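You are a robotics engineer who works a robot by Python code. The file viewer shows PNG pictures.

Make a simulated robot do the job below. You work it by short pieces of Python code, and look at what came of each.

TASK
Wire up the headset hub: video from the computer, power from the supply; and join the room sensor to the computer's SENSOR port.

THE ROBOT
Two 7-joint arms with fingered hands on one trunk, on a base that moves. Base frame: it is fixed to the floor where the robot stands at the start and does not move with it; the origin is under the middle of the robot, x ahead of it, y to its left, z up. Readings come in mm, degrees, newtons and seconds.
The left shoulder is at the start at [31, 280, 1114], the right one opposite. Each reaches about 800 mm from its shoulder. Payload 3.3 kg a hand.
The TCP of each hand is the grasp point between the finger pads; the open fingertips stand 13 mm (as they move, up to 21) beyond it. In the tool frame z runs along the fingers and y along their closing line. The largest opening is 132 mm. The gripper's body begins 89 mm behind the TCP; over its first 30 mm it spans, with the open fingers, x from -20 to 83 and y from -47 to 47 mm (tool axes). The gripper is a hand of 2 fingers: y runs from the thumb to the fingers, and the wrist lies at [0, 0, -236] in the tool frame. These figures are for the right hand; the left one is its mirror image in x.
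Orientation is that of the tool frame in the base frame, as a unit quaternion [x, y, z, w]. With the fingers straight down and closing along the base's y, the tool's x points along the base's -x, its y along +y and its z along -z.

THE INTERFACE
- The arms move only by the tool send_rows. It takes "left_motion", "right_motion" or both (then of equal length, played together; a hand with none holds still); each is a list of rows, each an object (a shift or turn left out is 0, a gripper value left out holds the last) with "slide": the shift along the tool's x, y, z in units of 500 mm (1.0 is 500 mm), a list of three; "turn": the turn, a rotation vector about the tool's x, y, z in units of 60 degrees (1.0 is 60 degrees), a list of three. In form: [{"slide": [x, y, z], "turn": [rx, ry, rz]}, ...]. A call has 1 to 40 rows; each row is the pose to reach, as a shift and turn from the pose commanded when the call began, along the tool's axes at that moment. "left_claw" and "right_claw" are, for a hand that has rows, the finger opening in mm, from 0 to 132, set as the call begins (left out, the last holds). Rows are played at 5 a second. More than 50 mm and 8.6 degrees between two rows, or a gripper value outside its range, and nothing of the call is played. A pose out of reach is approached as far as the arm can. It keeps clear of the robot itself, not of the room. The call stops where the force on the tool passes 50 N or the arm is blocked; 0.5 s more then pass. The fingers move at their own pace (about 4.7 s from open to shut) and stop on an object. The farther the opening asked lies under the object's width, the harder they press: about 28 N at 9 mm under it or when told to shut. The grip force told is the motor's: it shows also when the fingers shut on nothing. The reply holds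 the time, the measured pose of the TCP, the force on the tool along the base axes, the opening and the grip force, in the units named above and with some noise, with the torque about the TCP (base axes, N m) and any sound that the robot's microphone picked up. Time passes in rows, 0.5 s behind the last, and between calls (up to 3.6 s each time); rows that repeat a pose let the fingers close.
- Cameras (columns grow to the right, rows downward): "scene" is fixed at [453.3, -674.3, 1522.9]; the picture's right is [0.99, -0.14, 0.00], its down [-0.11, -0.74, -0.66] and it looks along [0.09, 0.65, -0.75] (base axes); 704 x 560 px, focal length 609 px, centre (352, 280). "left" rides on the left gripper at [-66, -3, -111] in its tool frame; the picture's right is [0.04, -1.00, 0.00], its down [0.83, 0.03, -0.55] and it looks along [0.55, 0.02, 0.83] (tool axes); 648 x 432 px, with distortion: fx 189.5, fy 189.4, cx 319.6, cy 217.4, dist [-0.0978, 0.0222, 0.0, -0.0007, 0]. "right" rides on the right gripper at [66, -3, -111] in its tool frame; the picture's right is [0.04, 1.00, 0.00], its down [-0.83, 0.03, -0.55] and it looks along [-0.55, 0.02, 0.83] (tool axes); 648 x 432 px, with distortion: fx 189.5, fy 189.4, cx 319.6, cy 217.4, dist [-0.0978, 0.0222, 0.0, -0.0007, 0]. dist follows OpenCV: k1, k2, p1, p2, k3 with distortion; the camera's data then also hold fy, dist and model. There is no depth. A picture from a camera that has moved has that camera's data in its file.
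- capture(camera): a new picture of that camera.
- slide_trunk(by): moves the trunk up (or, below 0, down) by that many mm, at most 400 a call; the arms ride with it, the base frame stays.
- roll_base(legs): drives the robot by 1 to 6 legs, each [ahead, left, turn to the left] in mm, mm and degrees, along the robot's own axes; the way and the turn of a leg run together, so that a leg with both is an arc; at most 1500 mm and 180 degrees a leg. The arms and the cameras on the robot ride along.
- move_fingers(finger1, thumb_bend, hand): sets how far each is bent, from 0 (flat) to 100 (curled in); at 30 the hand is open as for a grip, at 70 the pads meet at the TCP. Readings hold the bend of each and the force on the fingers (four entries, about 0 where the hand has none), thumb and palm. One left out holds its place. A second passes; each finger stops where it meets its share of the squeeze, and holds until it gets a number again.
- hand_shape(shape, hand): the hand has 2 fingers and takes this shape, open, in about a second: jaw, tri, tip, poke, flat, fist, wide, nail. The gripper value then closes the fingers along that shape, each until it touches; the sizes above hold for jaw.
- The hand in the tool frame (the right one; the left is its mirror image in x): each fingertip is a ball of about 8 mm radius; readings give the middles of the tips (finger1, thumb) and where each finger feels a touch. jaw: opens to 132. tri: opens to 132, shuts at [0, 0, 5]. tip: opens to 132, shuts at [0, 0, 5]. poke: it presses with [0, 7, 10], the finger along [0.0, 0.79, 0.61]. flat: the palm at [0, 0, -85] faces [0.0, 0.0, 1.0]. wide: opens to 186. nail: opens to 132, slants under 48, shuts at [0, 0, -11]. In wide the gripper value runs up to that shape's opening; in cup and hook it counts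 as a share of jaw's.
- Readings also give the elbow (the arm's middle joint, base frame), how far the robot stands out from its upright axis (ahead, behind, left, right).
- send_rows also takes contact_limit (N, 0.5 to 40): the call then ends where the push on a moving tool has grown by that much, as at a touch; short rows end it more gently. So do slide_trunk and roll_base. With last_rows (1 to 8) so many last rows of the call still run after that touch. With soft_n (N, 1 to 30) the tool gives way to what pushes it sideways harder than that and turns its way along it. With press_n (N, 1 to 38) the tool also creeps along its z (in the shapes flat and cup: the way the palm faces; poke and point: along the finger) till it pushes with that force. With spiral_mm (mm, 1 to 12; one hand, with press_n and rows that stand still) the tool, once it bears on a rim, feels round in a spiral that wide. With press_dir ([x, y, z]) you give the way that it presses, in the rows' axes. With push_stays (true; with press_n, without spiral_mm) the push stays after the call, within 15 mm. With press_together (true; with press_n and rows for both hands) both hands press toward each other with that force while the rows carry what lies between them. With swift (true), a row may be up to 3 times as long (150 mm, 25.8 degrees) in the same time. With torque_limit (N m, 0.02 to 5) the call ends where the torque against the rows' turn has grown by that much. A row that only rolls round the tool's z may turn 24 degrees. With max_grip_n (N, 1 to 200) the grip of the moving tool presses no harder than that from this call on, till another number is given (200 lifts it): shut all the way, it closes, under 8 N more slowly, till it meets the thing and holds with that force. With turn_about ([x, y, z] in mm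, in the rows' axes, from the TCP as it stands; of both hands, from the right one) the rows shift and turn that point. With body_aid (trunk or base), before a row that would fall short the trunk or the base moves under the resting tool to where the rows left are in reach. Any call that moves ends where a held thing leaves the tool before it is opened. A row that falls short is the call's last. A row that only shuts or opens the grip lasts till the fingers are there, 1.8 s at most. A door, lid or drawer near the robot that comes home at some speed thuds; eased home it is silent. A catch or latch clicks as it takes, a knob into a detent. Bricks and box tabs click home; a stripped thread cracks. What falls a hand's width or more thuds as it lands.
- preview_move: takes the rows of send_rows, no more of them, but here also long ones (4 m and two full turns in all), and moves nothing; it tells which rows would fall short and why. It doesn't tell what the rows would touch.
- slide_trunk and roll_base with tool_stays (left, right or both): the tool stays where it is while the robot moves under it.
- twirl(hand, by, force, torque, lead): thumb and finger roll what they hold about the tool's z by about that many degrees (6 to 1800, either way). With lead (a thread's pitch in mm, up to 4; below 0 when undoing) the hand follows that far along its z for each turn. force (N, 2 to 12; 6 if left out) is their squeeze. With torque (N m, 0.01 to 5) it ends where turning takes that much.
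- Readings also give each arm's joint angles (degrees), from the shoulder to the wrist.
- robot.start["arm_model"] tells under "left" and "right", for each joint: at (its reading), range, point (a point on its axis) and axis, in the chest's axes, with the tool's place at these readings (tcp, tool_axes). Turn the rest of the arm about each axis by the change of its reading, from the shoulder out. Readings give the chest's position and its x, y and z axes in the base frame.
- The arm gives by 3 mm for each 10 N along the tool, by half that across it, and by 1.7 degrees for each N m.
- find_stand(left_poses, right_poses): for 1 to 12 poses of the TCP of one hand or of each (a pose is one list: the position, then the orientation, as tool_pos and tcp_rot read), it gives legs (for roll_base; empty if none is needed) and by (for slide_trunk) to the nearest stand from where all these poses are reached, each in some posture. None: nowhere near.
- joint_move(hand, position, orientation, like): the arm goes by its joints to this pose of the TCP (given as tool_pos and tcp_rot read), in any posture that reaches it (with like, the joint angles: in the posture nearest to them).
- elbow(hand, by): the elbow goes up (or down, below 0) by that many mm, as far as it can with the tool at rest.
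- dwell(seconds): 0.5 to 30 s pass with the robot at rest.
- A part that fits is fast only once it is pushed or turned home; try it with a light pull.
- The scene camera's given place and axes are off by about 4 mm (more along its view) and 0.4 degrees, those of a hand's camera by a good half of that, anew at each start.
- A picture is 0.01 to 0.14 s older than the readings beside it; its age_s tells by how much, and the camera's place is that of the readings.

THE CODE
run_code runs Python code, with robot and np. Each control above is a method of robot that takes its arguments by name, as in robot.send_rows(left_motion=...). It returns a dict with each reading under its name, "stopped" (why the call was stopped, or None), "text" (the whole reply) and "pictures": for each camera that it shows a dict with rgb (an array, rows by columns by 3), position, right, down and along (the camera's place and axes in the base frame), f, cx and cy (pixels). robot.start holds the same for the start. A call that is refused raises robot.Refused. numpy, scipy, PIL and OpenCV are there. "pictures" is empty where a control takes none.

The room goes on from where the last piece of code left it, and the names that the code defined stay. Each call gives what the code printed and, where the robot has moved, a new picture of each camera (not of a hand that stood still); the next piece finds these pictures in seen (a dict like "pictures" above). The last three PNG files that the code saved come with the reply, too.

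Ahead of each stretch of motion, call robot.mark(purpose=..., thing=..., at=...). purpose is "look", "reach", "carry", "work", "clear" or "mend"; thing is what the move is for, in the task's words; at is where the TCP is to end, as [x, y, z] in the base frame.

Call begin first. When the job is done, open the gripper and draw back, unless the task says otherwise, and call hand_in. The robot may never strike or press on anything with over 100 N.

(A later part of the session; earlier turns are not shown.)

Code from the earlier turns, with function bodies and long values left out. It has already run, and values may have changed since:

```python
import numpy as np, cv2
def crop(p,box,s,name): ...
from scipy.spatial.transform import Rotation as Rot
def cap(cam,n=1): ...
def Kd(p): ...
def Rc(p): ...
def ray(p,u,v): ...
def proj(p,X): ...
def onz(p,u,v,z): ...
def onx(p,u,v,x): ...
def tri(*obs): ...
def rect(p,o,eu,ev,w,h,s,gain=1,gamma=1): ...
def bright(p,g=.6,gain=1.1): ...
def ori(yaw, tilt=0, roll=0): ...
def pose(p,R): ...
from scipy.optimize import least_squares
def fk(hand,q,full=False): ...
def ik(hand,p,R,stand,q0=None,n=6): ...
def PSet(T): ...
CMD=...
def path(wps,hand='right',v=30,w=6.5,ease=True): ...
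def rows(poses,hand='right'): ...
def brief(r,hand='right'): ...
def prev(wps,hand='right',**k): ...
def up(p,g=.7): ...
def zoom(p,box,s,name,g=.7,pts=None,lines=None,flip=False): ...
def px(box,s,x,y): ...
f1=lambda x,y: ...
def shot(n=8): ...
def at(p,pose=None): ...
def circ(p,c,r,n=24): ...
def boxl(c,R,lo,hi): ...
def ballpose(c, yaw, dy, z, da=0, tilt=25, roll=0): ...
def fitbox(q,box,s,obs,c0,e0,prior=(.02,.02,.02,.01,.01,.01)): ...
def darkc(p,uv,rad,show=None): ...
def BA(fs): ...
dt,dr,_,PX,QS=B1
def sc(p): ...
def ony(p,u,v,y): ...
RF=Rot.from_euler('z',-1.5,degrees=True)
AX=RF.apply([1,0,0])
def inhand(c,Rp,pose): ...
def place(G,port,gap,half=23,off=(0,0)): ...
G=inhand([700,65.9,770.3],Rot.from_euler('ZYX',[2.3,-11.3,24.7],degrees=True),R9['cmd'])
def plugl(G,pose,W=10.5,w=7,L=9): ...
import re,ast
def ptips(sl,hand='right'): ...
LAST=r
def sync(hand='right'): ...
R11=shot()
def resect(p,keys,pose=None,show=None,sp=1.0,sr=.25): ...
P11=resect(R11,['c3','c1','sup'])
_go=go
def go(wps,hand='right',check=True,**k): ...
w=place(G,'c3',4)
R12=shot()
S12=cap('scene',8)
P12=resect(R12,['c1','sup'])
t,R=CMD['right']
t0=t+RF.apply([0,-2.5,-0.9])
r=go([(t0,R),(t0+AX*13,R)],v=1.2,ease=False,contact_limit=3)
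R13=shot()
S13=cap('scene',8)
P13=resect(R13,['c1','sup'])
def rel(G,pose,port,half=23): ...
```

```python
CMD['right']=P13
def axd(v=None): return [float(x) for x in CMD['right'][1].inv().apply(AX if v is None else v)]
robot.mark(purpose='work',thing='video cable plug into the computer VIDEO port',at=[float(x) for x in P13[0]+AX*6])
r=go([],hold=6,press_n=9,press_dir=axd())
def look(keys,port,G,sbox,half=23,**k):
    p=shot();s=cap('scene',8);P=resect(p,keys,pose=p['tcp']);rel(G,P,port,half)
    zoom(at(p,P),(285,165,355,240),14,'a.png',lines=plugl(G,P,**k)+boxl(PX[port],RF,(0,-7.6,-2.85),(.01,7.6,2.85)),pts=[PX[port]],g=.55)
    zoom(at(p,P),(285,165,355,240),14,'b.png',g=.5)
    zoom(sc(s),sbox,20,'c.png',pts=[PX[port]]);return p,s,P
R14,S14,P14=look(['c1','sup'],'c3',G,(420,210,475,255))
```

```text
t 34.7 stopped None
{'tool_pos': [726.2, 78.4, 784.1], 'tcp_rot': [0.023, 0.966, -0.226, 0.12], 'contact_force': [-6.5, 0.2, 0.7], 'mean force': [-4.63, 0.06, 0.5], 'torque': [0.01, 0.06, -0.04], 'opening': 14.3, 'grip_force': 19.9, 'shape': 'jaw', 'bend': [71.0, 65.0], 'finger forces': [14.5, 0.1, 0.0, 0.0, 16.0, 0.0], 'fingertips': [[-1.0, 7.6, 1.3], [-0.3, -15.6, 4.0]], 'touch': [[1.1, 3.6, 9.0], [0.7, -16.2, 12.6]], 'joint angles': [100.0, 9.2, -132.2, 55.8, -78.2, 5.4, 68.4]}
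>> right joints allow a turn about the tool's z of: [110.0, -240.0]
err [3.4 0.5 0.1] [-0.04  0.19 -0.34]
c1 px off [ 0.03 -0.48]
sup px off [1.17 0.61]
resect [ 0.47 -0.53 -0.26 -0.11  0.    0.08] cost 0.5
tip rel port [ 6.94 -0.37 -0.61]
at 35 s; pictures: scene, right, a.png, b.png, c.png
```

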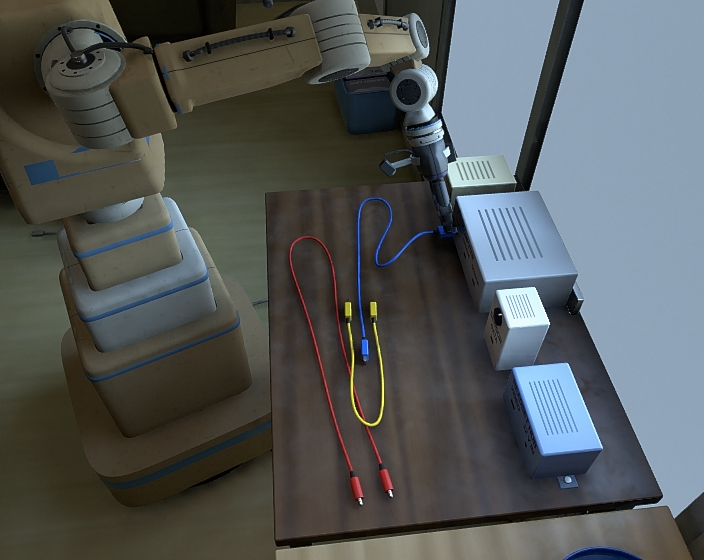

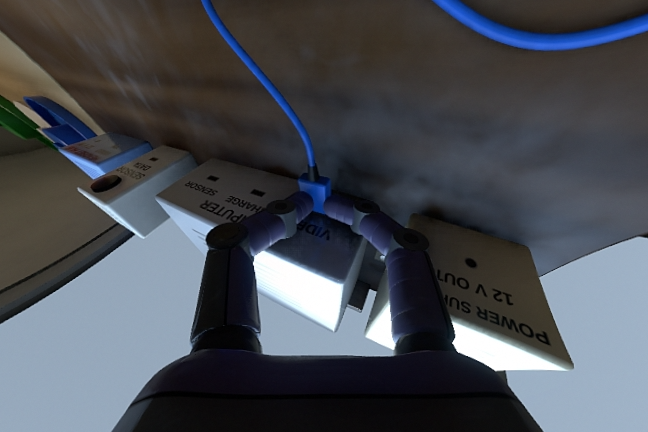

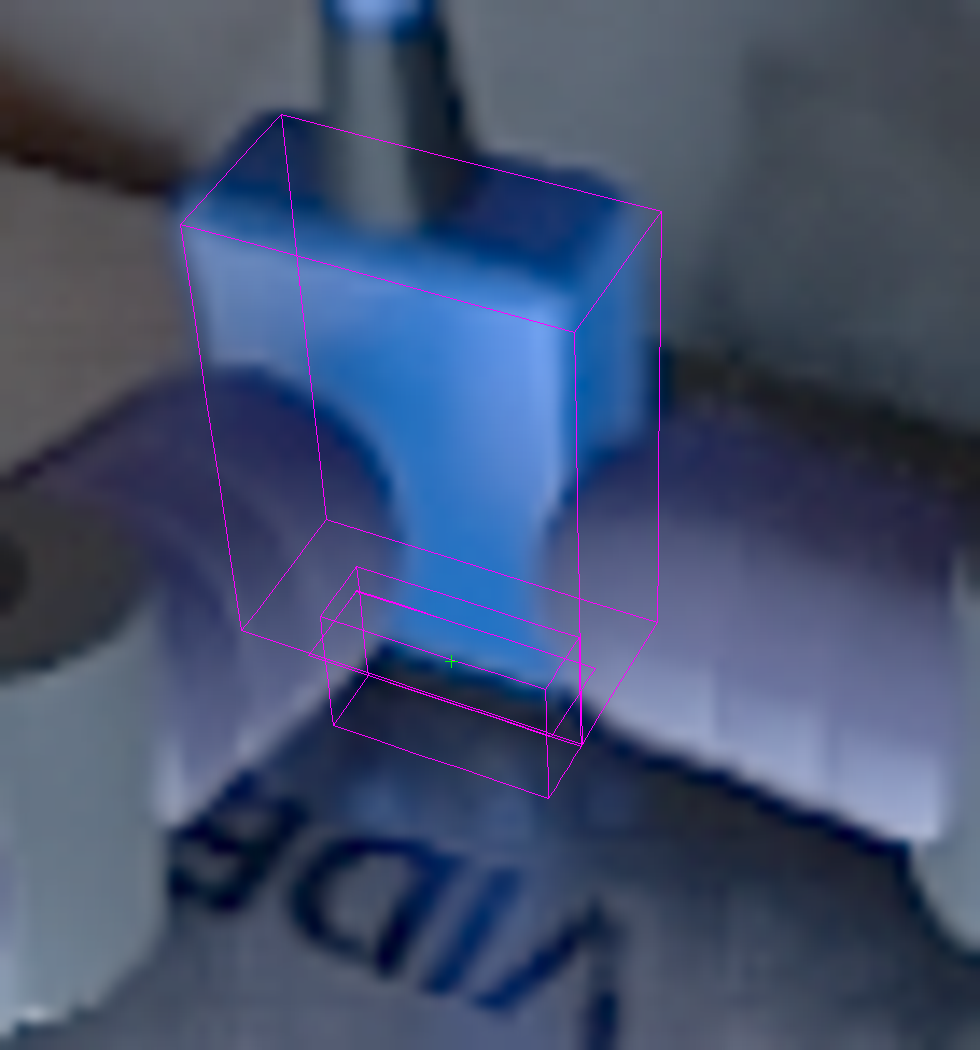

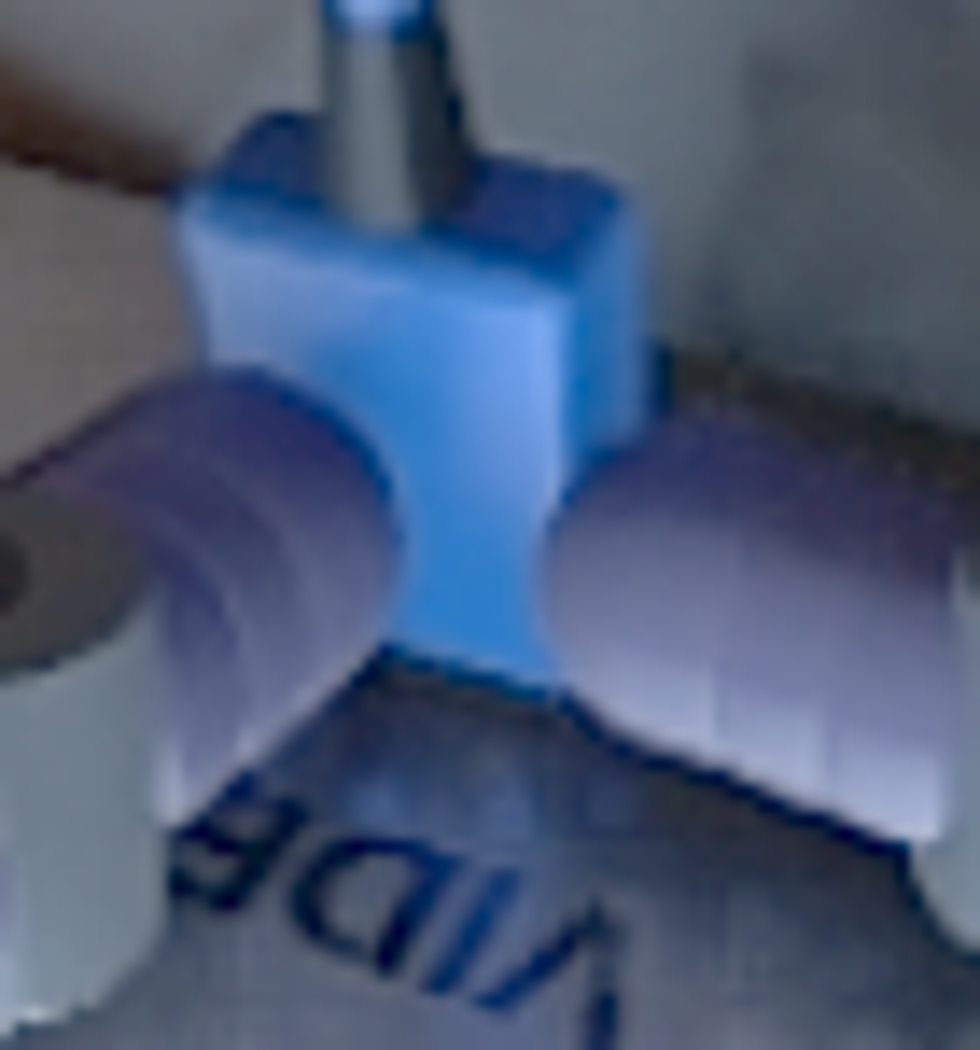

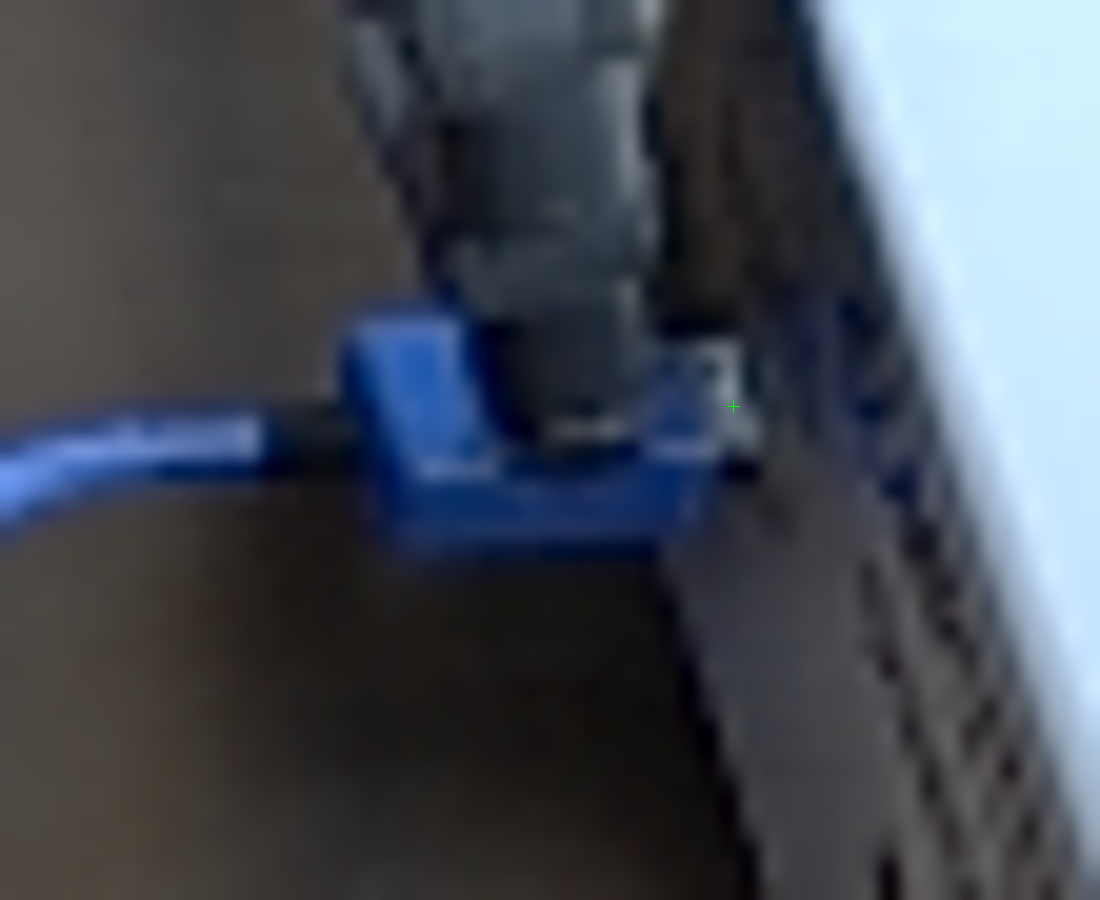

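```python
CMD['right']=(P14[0]+AX*1.0,P13[1])
robot.mark(purpose='work',thing='video cable plug into the computer VIDEO port',at=[float(x) for x in P14[0]+AX*4])
r=go([],hold=6,press_n=14,press_dir=axd())
R15,S15,P15=look(['c1','sup'],'c3',G,(420,210,475,255))
```

```text
t 36.3 stopped None
{'tool_pos': [730.2, 80.1, 783.5], 'tcp_rot': [0.022, 0.967, -0.225, 0.118], 'contact_force': [-10.3, -0.2, -1.0], 'mean force': [-8.85, 0.31, 0.61], 'torque': [0.09, 0.08, -0.11], 'opening': 13.7, 'grip_force': 19.8, 'shape': 'jaw', 'bend': [71.0, 65.0], 'finger forces': [15.6, 0.0, 0.1, 0.1, 17.5, 0.0], 'fingertips': [[-0.1, 7.3, 2.0], [-0.3, -15.6, 4.0]], 'touch': [[1.9, 3.4, 9.3], [0.5, -17.2, 12.7]], 'joint angles': [99.4, 8.1, -133.0, 52.6, -77.9, 6.7, 66.6]}
>> right joints allow a turn about the tool's z of: [110.0, -240.0]
err [ 2.5  2.3 -0.3] [ 0.09  0.45 -0.26]
c1 px off [ 1.6  -0.39]
sup px off [3.42 0.16]
resect [ 0.47 -1.66  0.44 -0.15 -0.01 -0.07] cost 1.9
tip rel port [10.86  0.28 -0.63]
at 36 s; pictures: scene, right, a.png, b.png, c.png
```

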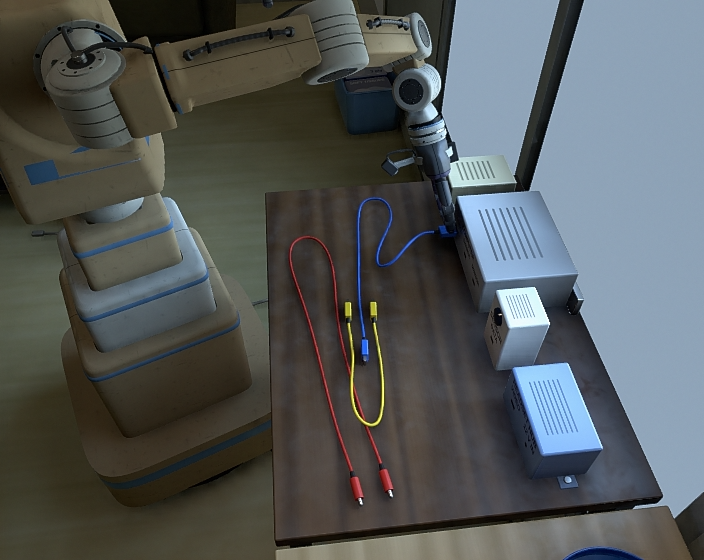

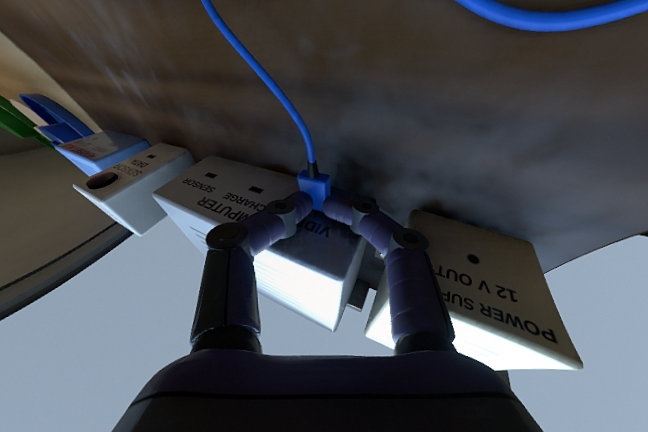

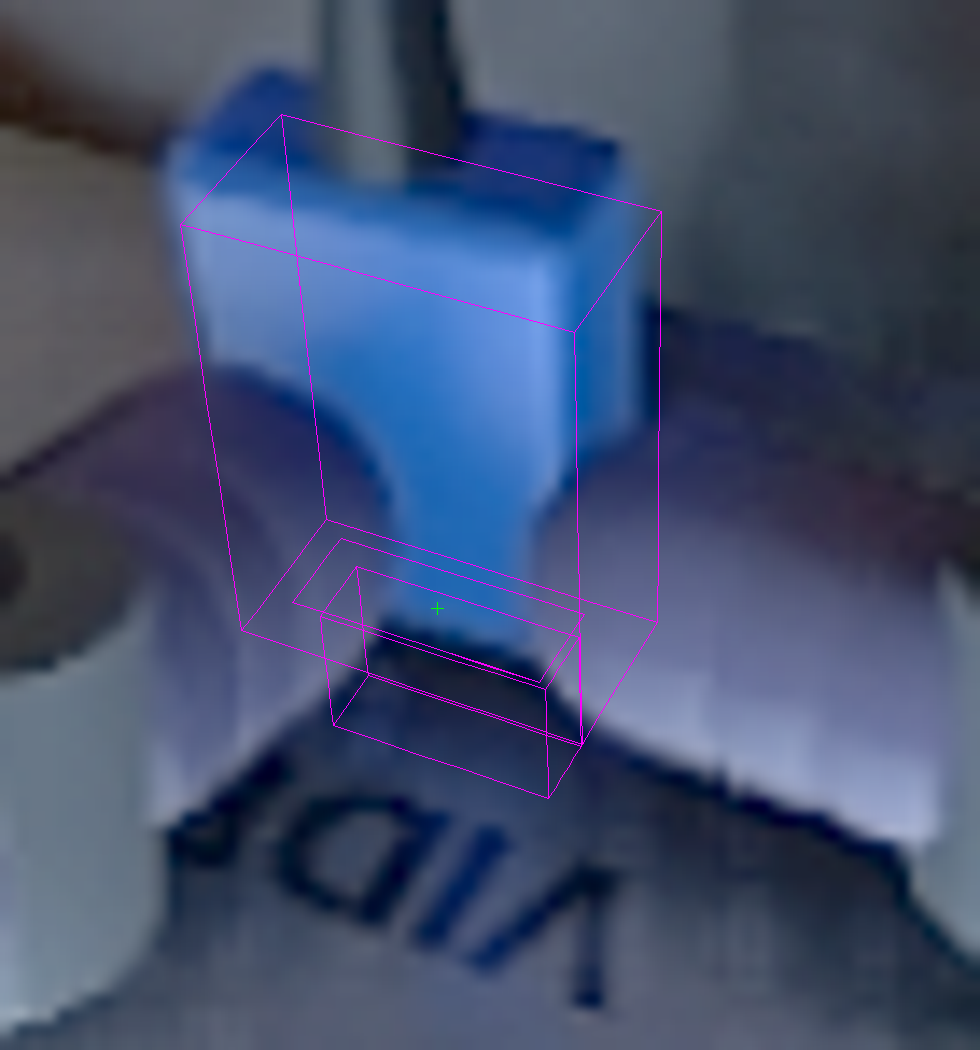

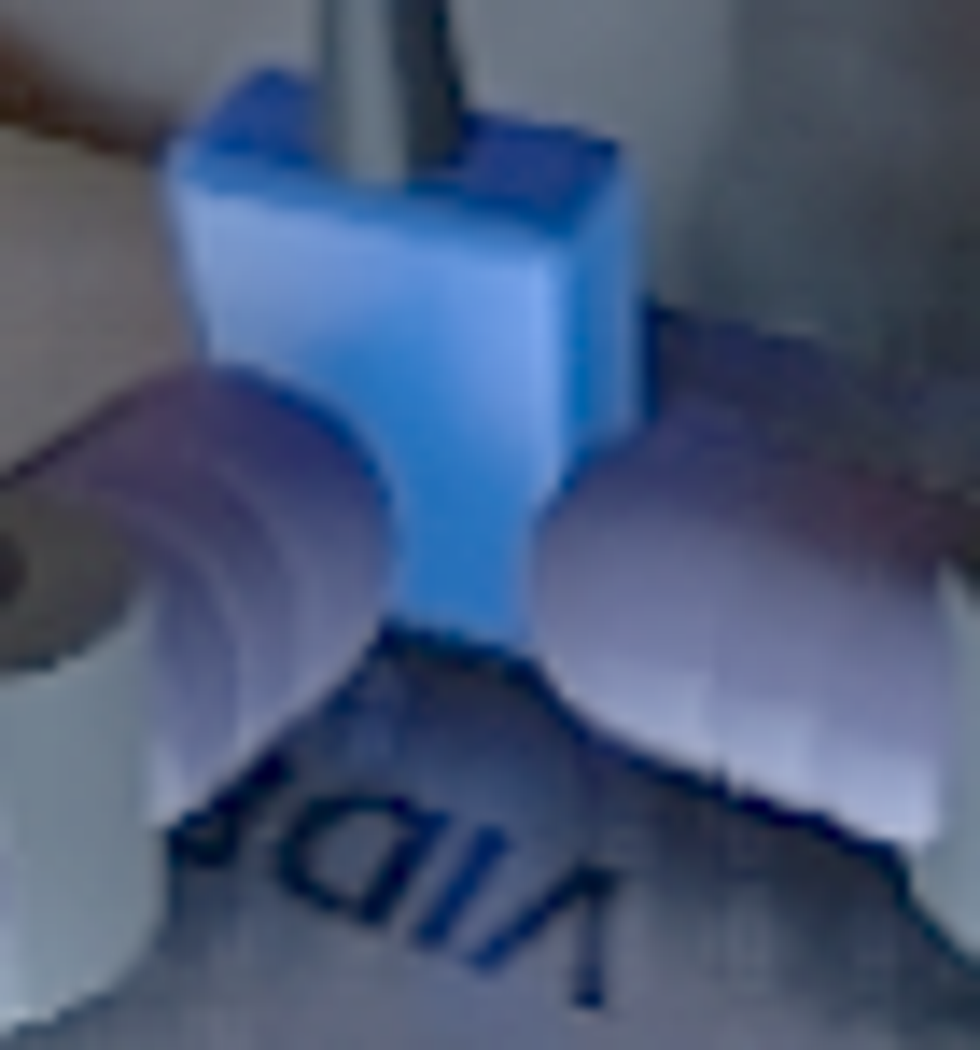

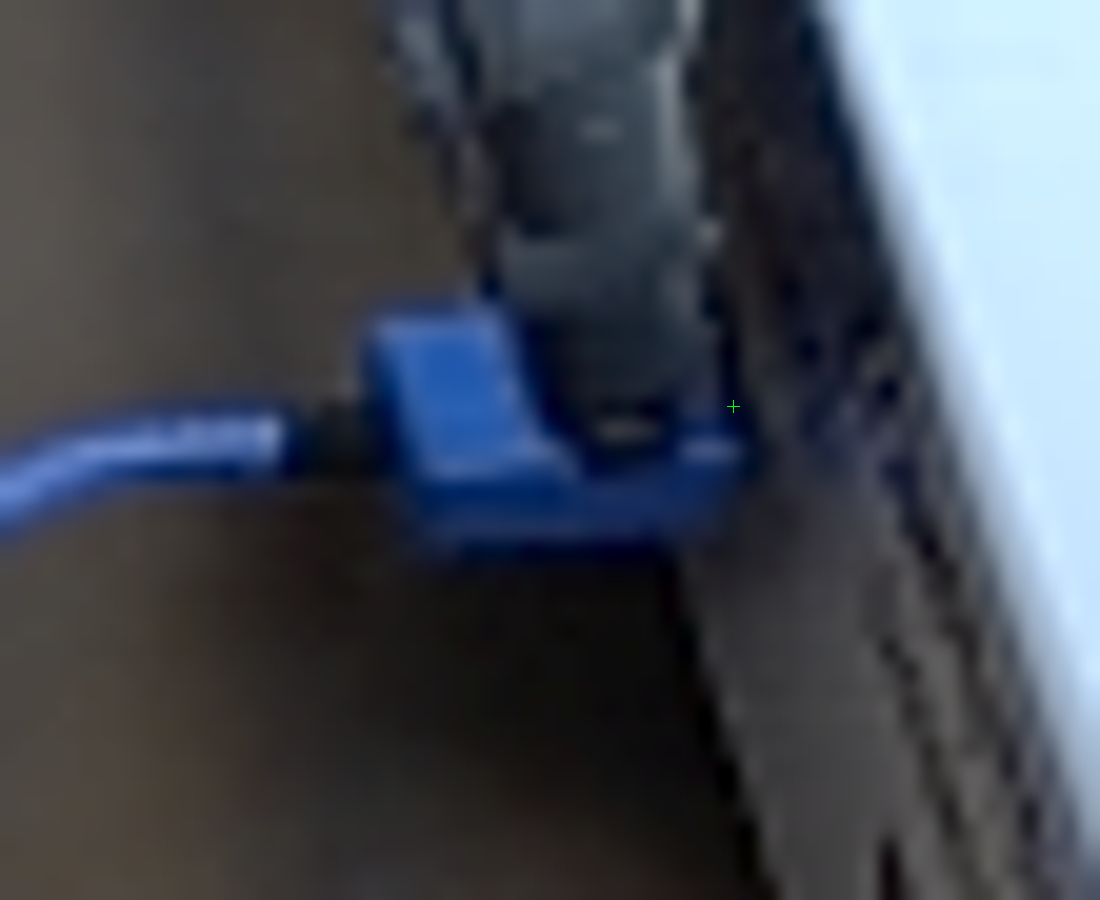

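```python
CMD['right']=(P15[0]+AX*1.5,P13[1])
robot.mark(purpose='work',thing='video cable plug into the computer VIDEO port',at=[float(x) for x in P15[0]+AX*3])
r=go([],hold=6,press_n=18,press_dir=axd(),max_grip_n=28)
R16,S16,P16=look(['c1','sup'],'c3',G,(420,210,475,255))
def seated(port,W=10.5,H=5,L=28): return boxl(PX[port],RF,(-L,-W,-H),(0,W,H))
zoom(at(R16,P16),(285,155,355,230),14,'a.png',lines=seated('c3'),g=.55)
zoom(sc(S16),(420,210,475,255),20,'b.png',lines=seated('c3'))
```

```text
t 37.9 stopped None
{'tool_pos': [734.1, 79.7, 784.5], 'tcp_rot': [0.023, 0.967, -0.225, 0.116], 'contact_force': [-13.2, 3.7, 1.7], 'mean force': [-12.4, 1.19, 0.19], 'torque': [0.08, 0.09, -0.12], 'opening': 14.0, 'grip_force': 28.3, 'shape': 'jaw', 'bend': [72.0, 65.0], 'finger forces': [26.2, 0.0, 0.1, 0.0, 25.1, 0.0], 'fingertips': [[0.4, 7.3, -0.1], [-0.3, -15.6, 4.0]], 'touch': [[2.0, 3.7, 9.2], [1.2, -17.4, 14.0]], 'joint angles': [98.7, 7.1, -133.9, 49.2, -77.5, 8.2, 64.6]}
>> right joints allow a turn about the tool's z of: [110.0, -240.0]
err [1.9 1.3 0.6] [ 0.11  0.65 -0.42]
c1 px off [-0.04 -0.92]
sup px off [3.35 0.07]
resect [ 1.33 -1.22 -0.34 -0.06 -0.01  0.03] cost 1.8
tip rel port [15.57  0.44 -0.52]
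at 38 s; pictures: scene, right, c.png, a.png, b.png
```

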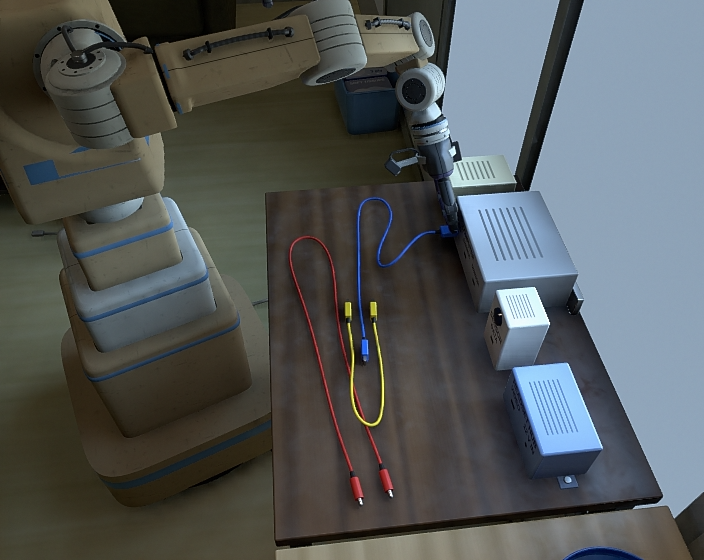

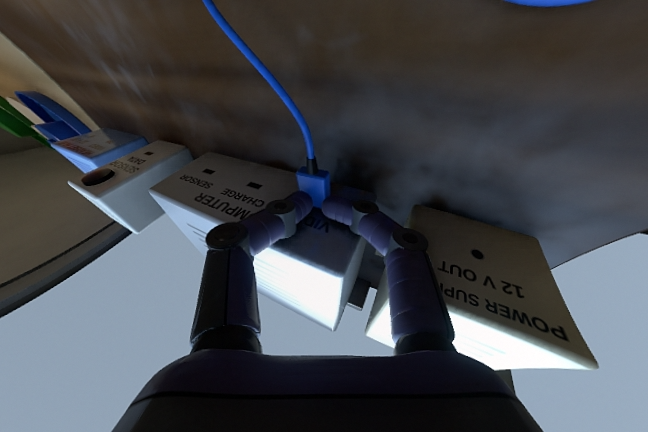

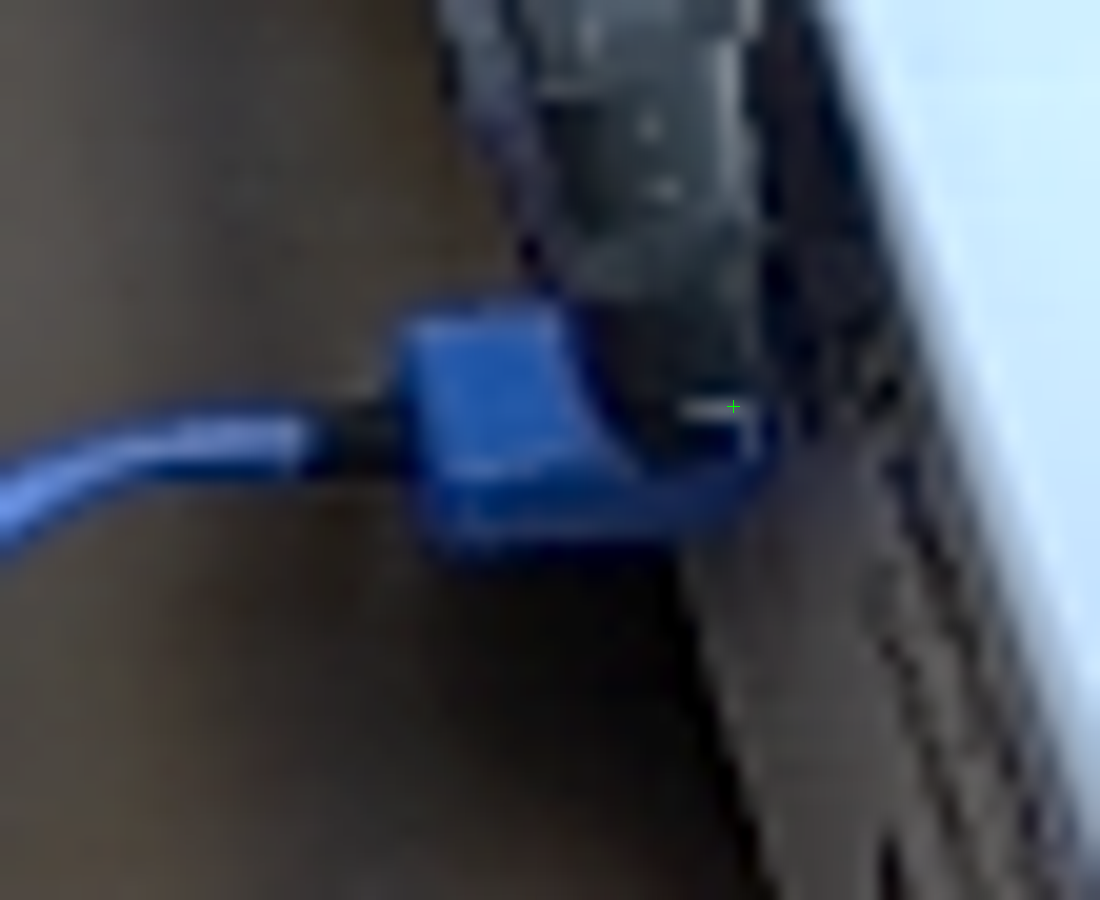

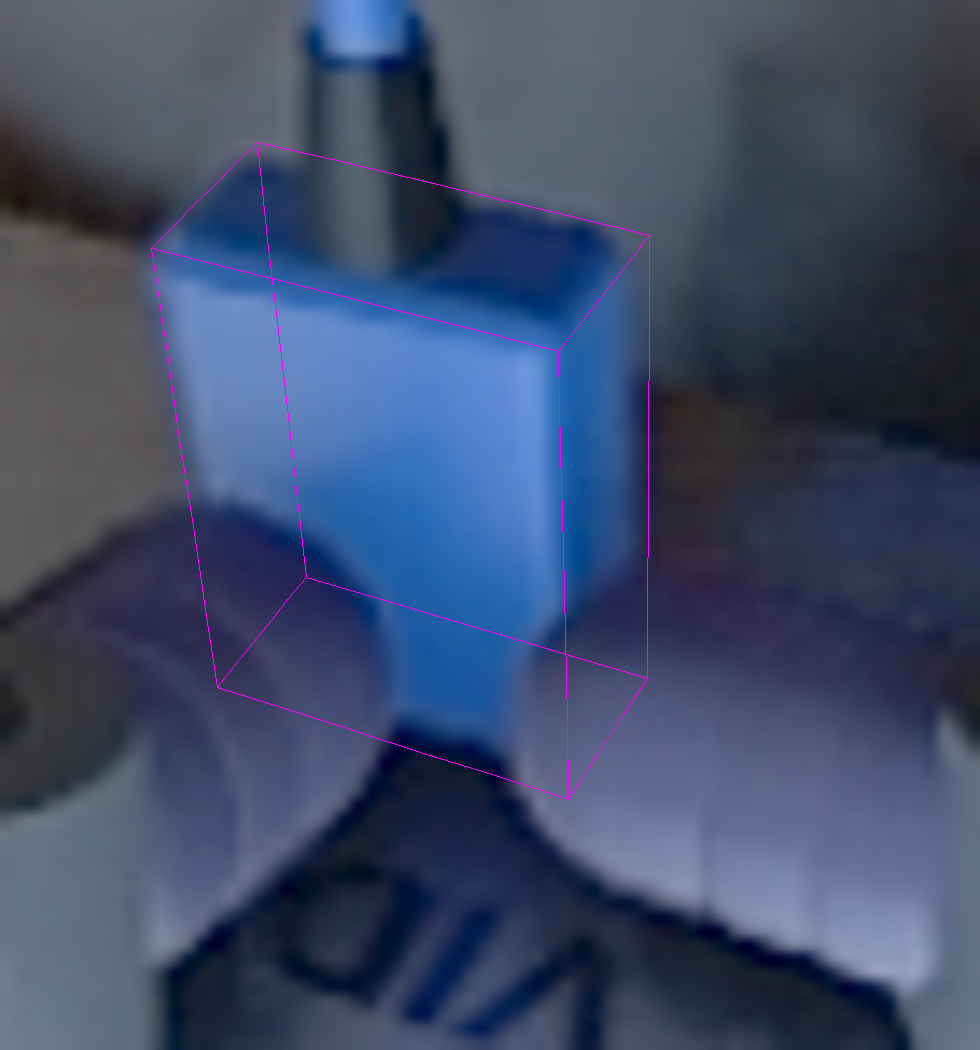

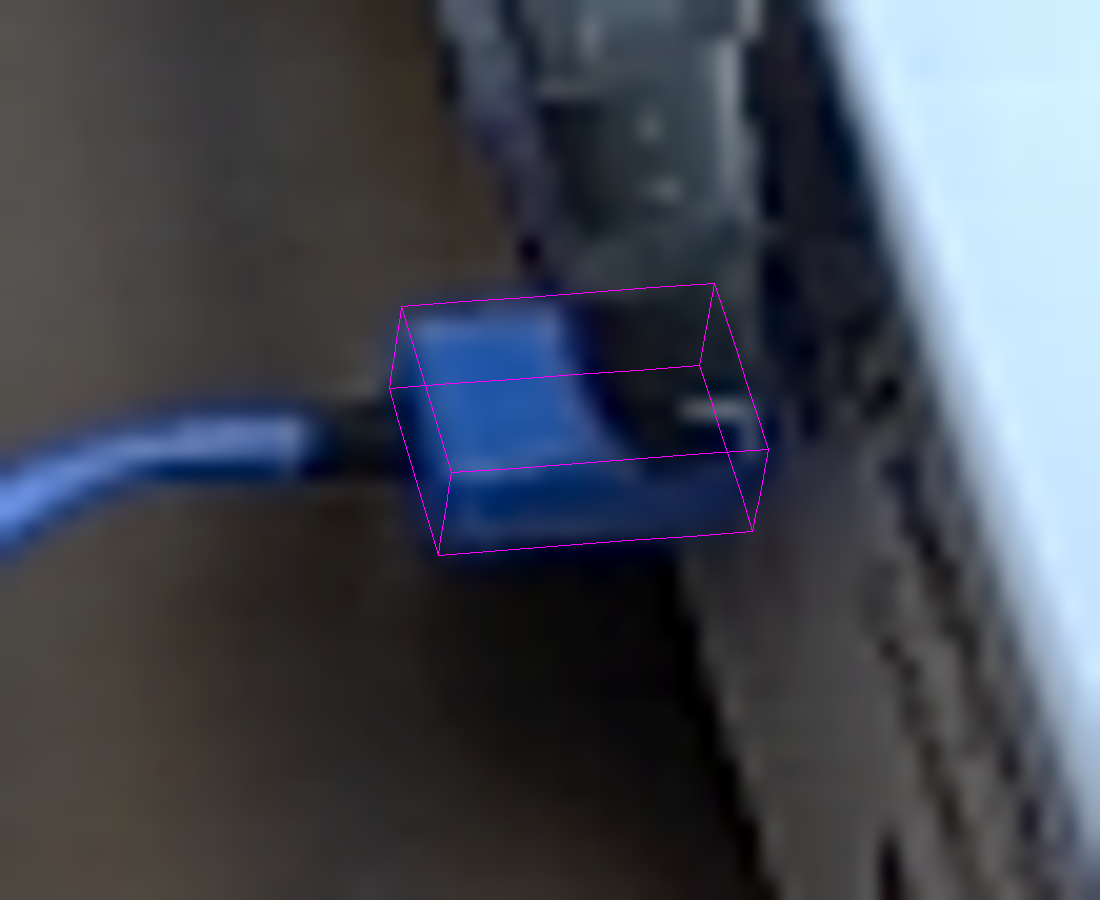

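```python
CMD['right']=(P16[0]+AX*2.0+[0,-.5,0],P13[1])
def bdist(X,c,R,h):
    d=np.abs(R.inv().apply(X-c))-h;return np.linalg.norm(np.maximum(d,0),axis=-1)
t,R=CMD['right']
cg=PX['c3']-AX*19
wp=[(t-AX*6+[0,-1,0.5],R),ballpose(cg,-1.5,0,774,0,tilt=20)]
ps=[(t-AX*2,R),(t-AX*2.5,R),(t-AX*4,R)]
sv=CMD['right'];CMD['right']=ps[-1];ps+=path([ballpose(cg,-1.5,0,773.5,0,tilt=20)],v=5,w=5);CMD['right']=sv
for a,b in ps: print(bdist(a+b.apply([[0,25,5],[0,-26,3.5]]),PX['c3']-AX*14,RF,np.array([14,10.7,5])))
def play(poses,claw=None,hand='right',**kw):
    global LAST
    t=robot.preview_move(**{hand+'_motion':rows(poses,hand)})['text']
    if 'every row' not in t: raise RuntimeError(t)
    a={hand+'_motion':rows(poses,hand)}
    if claw is not None:a[hand+'_claw']=claw
    r=robot.send_rows(**a,**kw);LAST=r
    m=(np.array(r[hand+'_tool_pos']),Rot.from_quat(r[hand+'_tcp_rot']))
    CMD[hand]=m if (r['stopped'] or 'press_n' in kw) else poses[-1]
    brief(r,hand);print('err',(m[0]-poses[-1][0]).round(1),np.degrees((m[1]*poses[-1][1].inv()).as_rotvec()).round(2));return r
robot.mark(purpose='mend',thing='video cable plug (grip anew to press it home)',at=[float(x) for x in ps[-1][0]])
r=play(ps,claw=35)
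R17=shot();S17=cap('scene',8);P17=resect(R17,['c1','sup'] if False else ['c1','sens'])
zoom(at(R17,P17),(280,165,365,240),13,'a.png',lines=seated('c3'),g=.55)
zoom(sc(S17),(420,210,475,255),20,'b.png',lines=seated('c3'))
```

```text
[20.06 13.36]
[20.06 13.36]
[20.06 13.36]
[19.73 12.27]
[19.19 11.15]
[18.43 10.71]
[17.48 11.31]
[16.44 12.69]
[15.45 14.03]
[14.7 14.9]
t 40.5 stopped None
{'tool_pos': [726.6, 68.9, 778.4], 'tcp_rot': [0.014, 0.985, -0.001, 0.173], 'contact_force': [-0.1, 0.2, -0.2], 'torque': [-0.02, -0.01, 0.0], 'opening': 34.7, 'grip_force': 0.0, 'shape': 'jaw', 'bend': [59.0, 60.0], 'finger forces': [0.1, 0.1, 0.0, 0.0, 0.0, 0.0], 'fingertips': [[-0.6, 26.0, 4.8], [0.7, -25.3, 4.5]], 'joint angles': [104.5, 42.3, -121.1, 89.7, -59.1, -10.1, 68.0]}
>> right joints allow a turn about the tool's z of: [110.0, -250.0]
err [ 2.7  0.7 -0.1] [ 0.17  0.07 -0.1 ]
c1 px off [-1.75 -1.9 ]
sens px off [-6.01 -1.81]
resect [ 1.53  0.13  0.47  0.17 -0.02  0.3 ] cost 2.5
at 41 s; pictures: scene, right, a.png, b.png
```

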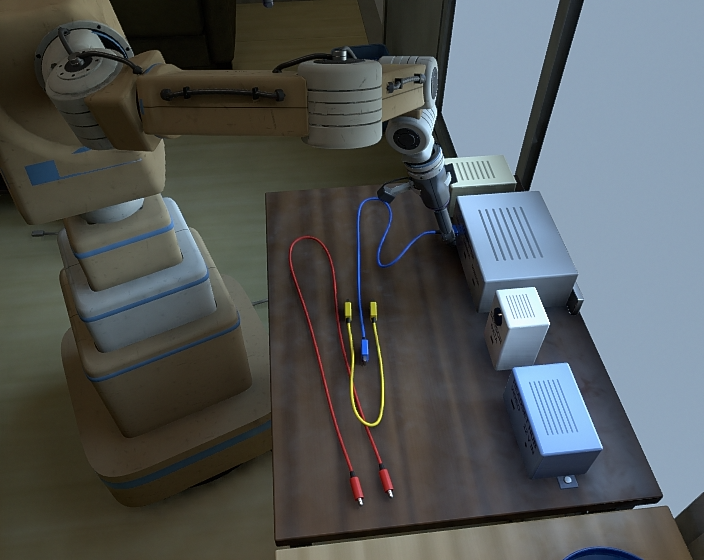

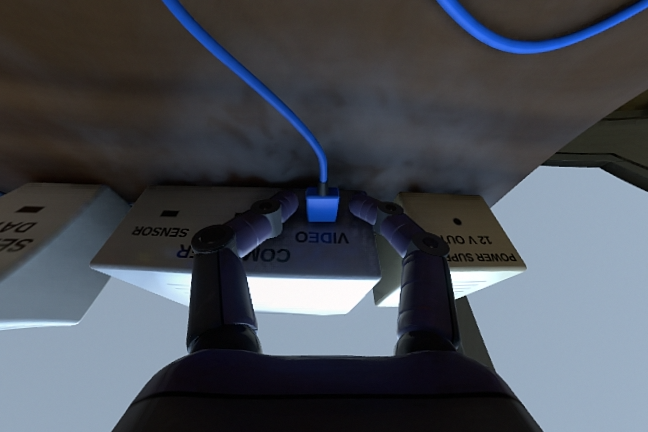

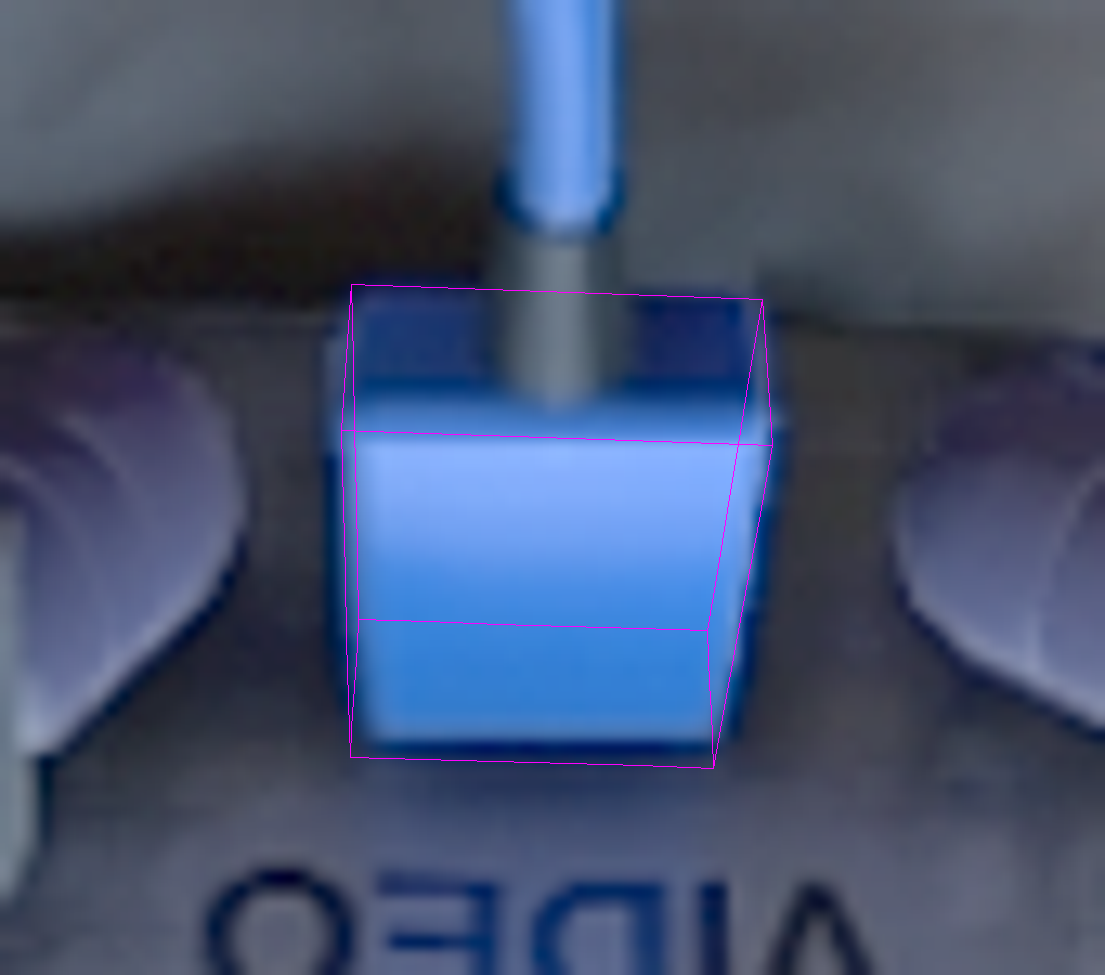

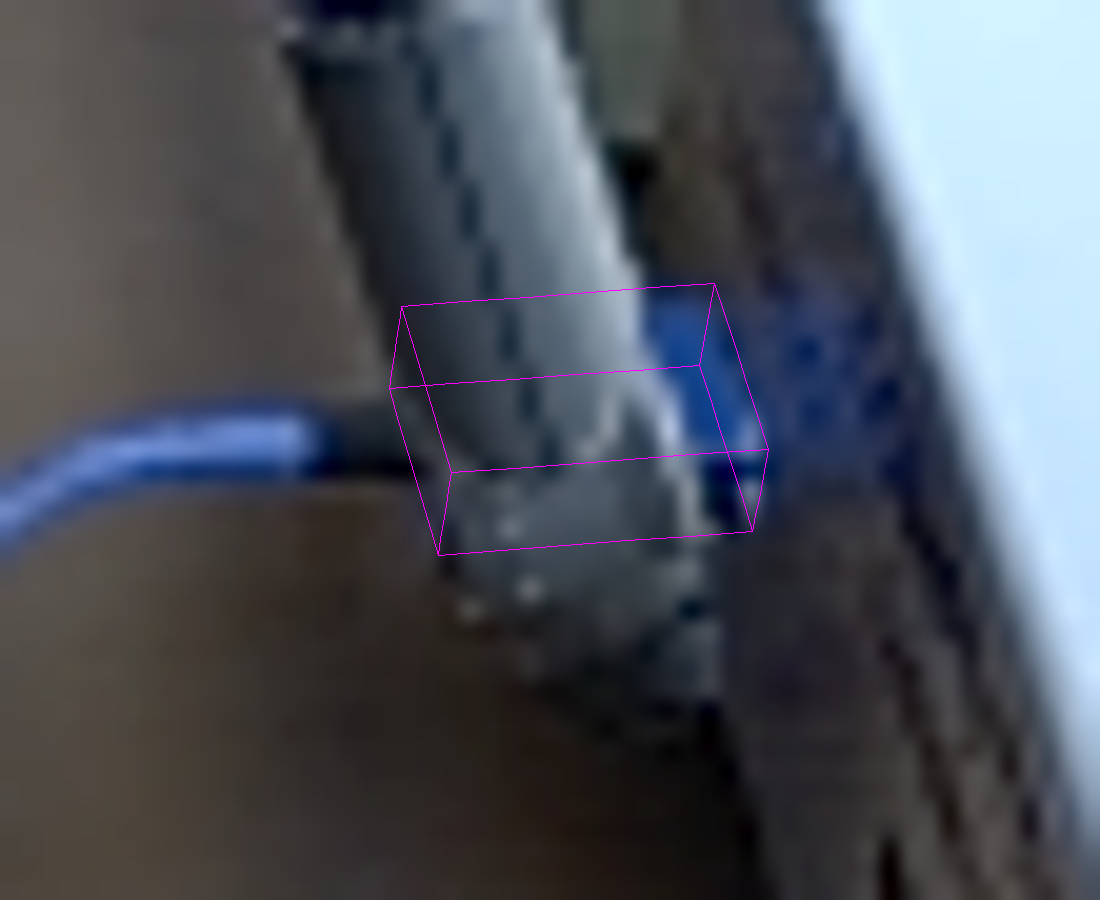

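```python
CMD['right']=P17
robot.mark(purpose='work',thing='video cable plug into the computer VIDEO port',at=[float(x) for x in P17[0]+AX*2])
r=go([],hold=11,claw=0,press_n=22,press_dir=axd(),max_grip_n=28) if False else None
r=go([],hold=1,claw=0,max_grip_n=28)
r=go([],hold=7,press_n=22,press_dir=axd())
R18=shot();S18=cap('scene',8);P18=resect(R18,['c1','sens','sup'])
zoom(at(R18,P18),(280,165,365,240),13,'a.png',lines=seated('c3'),g=.55)
zoom(sc(S18),(420,210,475,255),20,'b.png',lines=seated('c3'))
```

```text
t 41.9 stopped None
{'tool_pos': [727.2, 67.6, 777.5], 'tcp_rot': [0.015, 0.985, -0.002, 0.173], 'contact_force': [0.7, -0.7, -0.7], 'mean force': [-0.12, -0.34, 0.02], 'torque': [-0.02, -0.02, -0.01], 'opening': 15.8, 'grip_force': 27.8, 'shape': 'jaw', 'bend': [66.0, 65.0], 'finger forces': [24.4, 0.0, 0.0, 0.1, 25.4, 0.0], 'fingertips': [[0.3, 14.4, 5.2], [0.8, -14.7, 4.1]], 'touch': [[0.2, 10.7, 4.9], [-0.7, -10.2, 4.6]], 'joint angles': [104.5, 42.3, -121.1, 89.7, -59.1, -10.1, 68.0]}
>> right joints allow a turn about the tool's z of: [110.0, -250.0]
err [ 1.8 -0.8 -1.4] [-0.1   0.1  -0.53]
t 43.5 stopped None
{'tool_pos': [730.9, 67.3, 776.8], 'tcp_rot': [0.013, 0.986, -0.002, 0.166], 'contact_force': [-21.0, -1.3, 1.3], 'mean force': [-15.62, -0.58, 0.39], 'torque': [0.02, 0.05, 0.01], 'opening': 16.4, 'grip_force': 27.4, 'shape': 'jaw', 'bend': [66.0, 65.0], 'finger forces': [26.6, 0.0, 0.0, 0.1, 28.3, 0.1], 'fingertips': [[1.4, 16.7, 4.4], [0.8, -14.7, 4.1]], 'touch': [[0.6, 11.3, 5.2], [-0.7, -10.0, 3.8]], 'joint angles': [103.8, 41.1, -121.0, 85.9, -58.9, -7.8, 65.8]}
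>> right joints allow a turn about the tool's z of: [120.0, -240.0]
>> heard: snap
err [ 5.5 -1.1 -2.1] [-0.13  0.91 -0.3 ]
c1 px off [ 0.   -1.91]
sens px off [-1.59 -2.52]
sup px off [ 0.48 -0.95]
resect [ 0.88 -0.42  0.7  -0.07 -0.01  0.21] cost 1.2
at 44 s; pictures: scene, right, a.png, b.png
```

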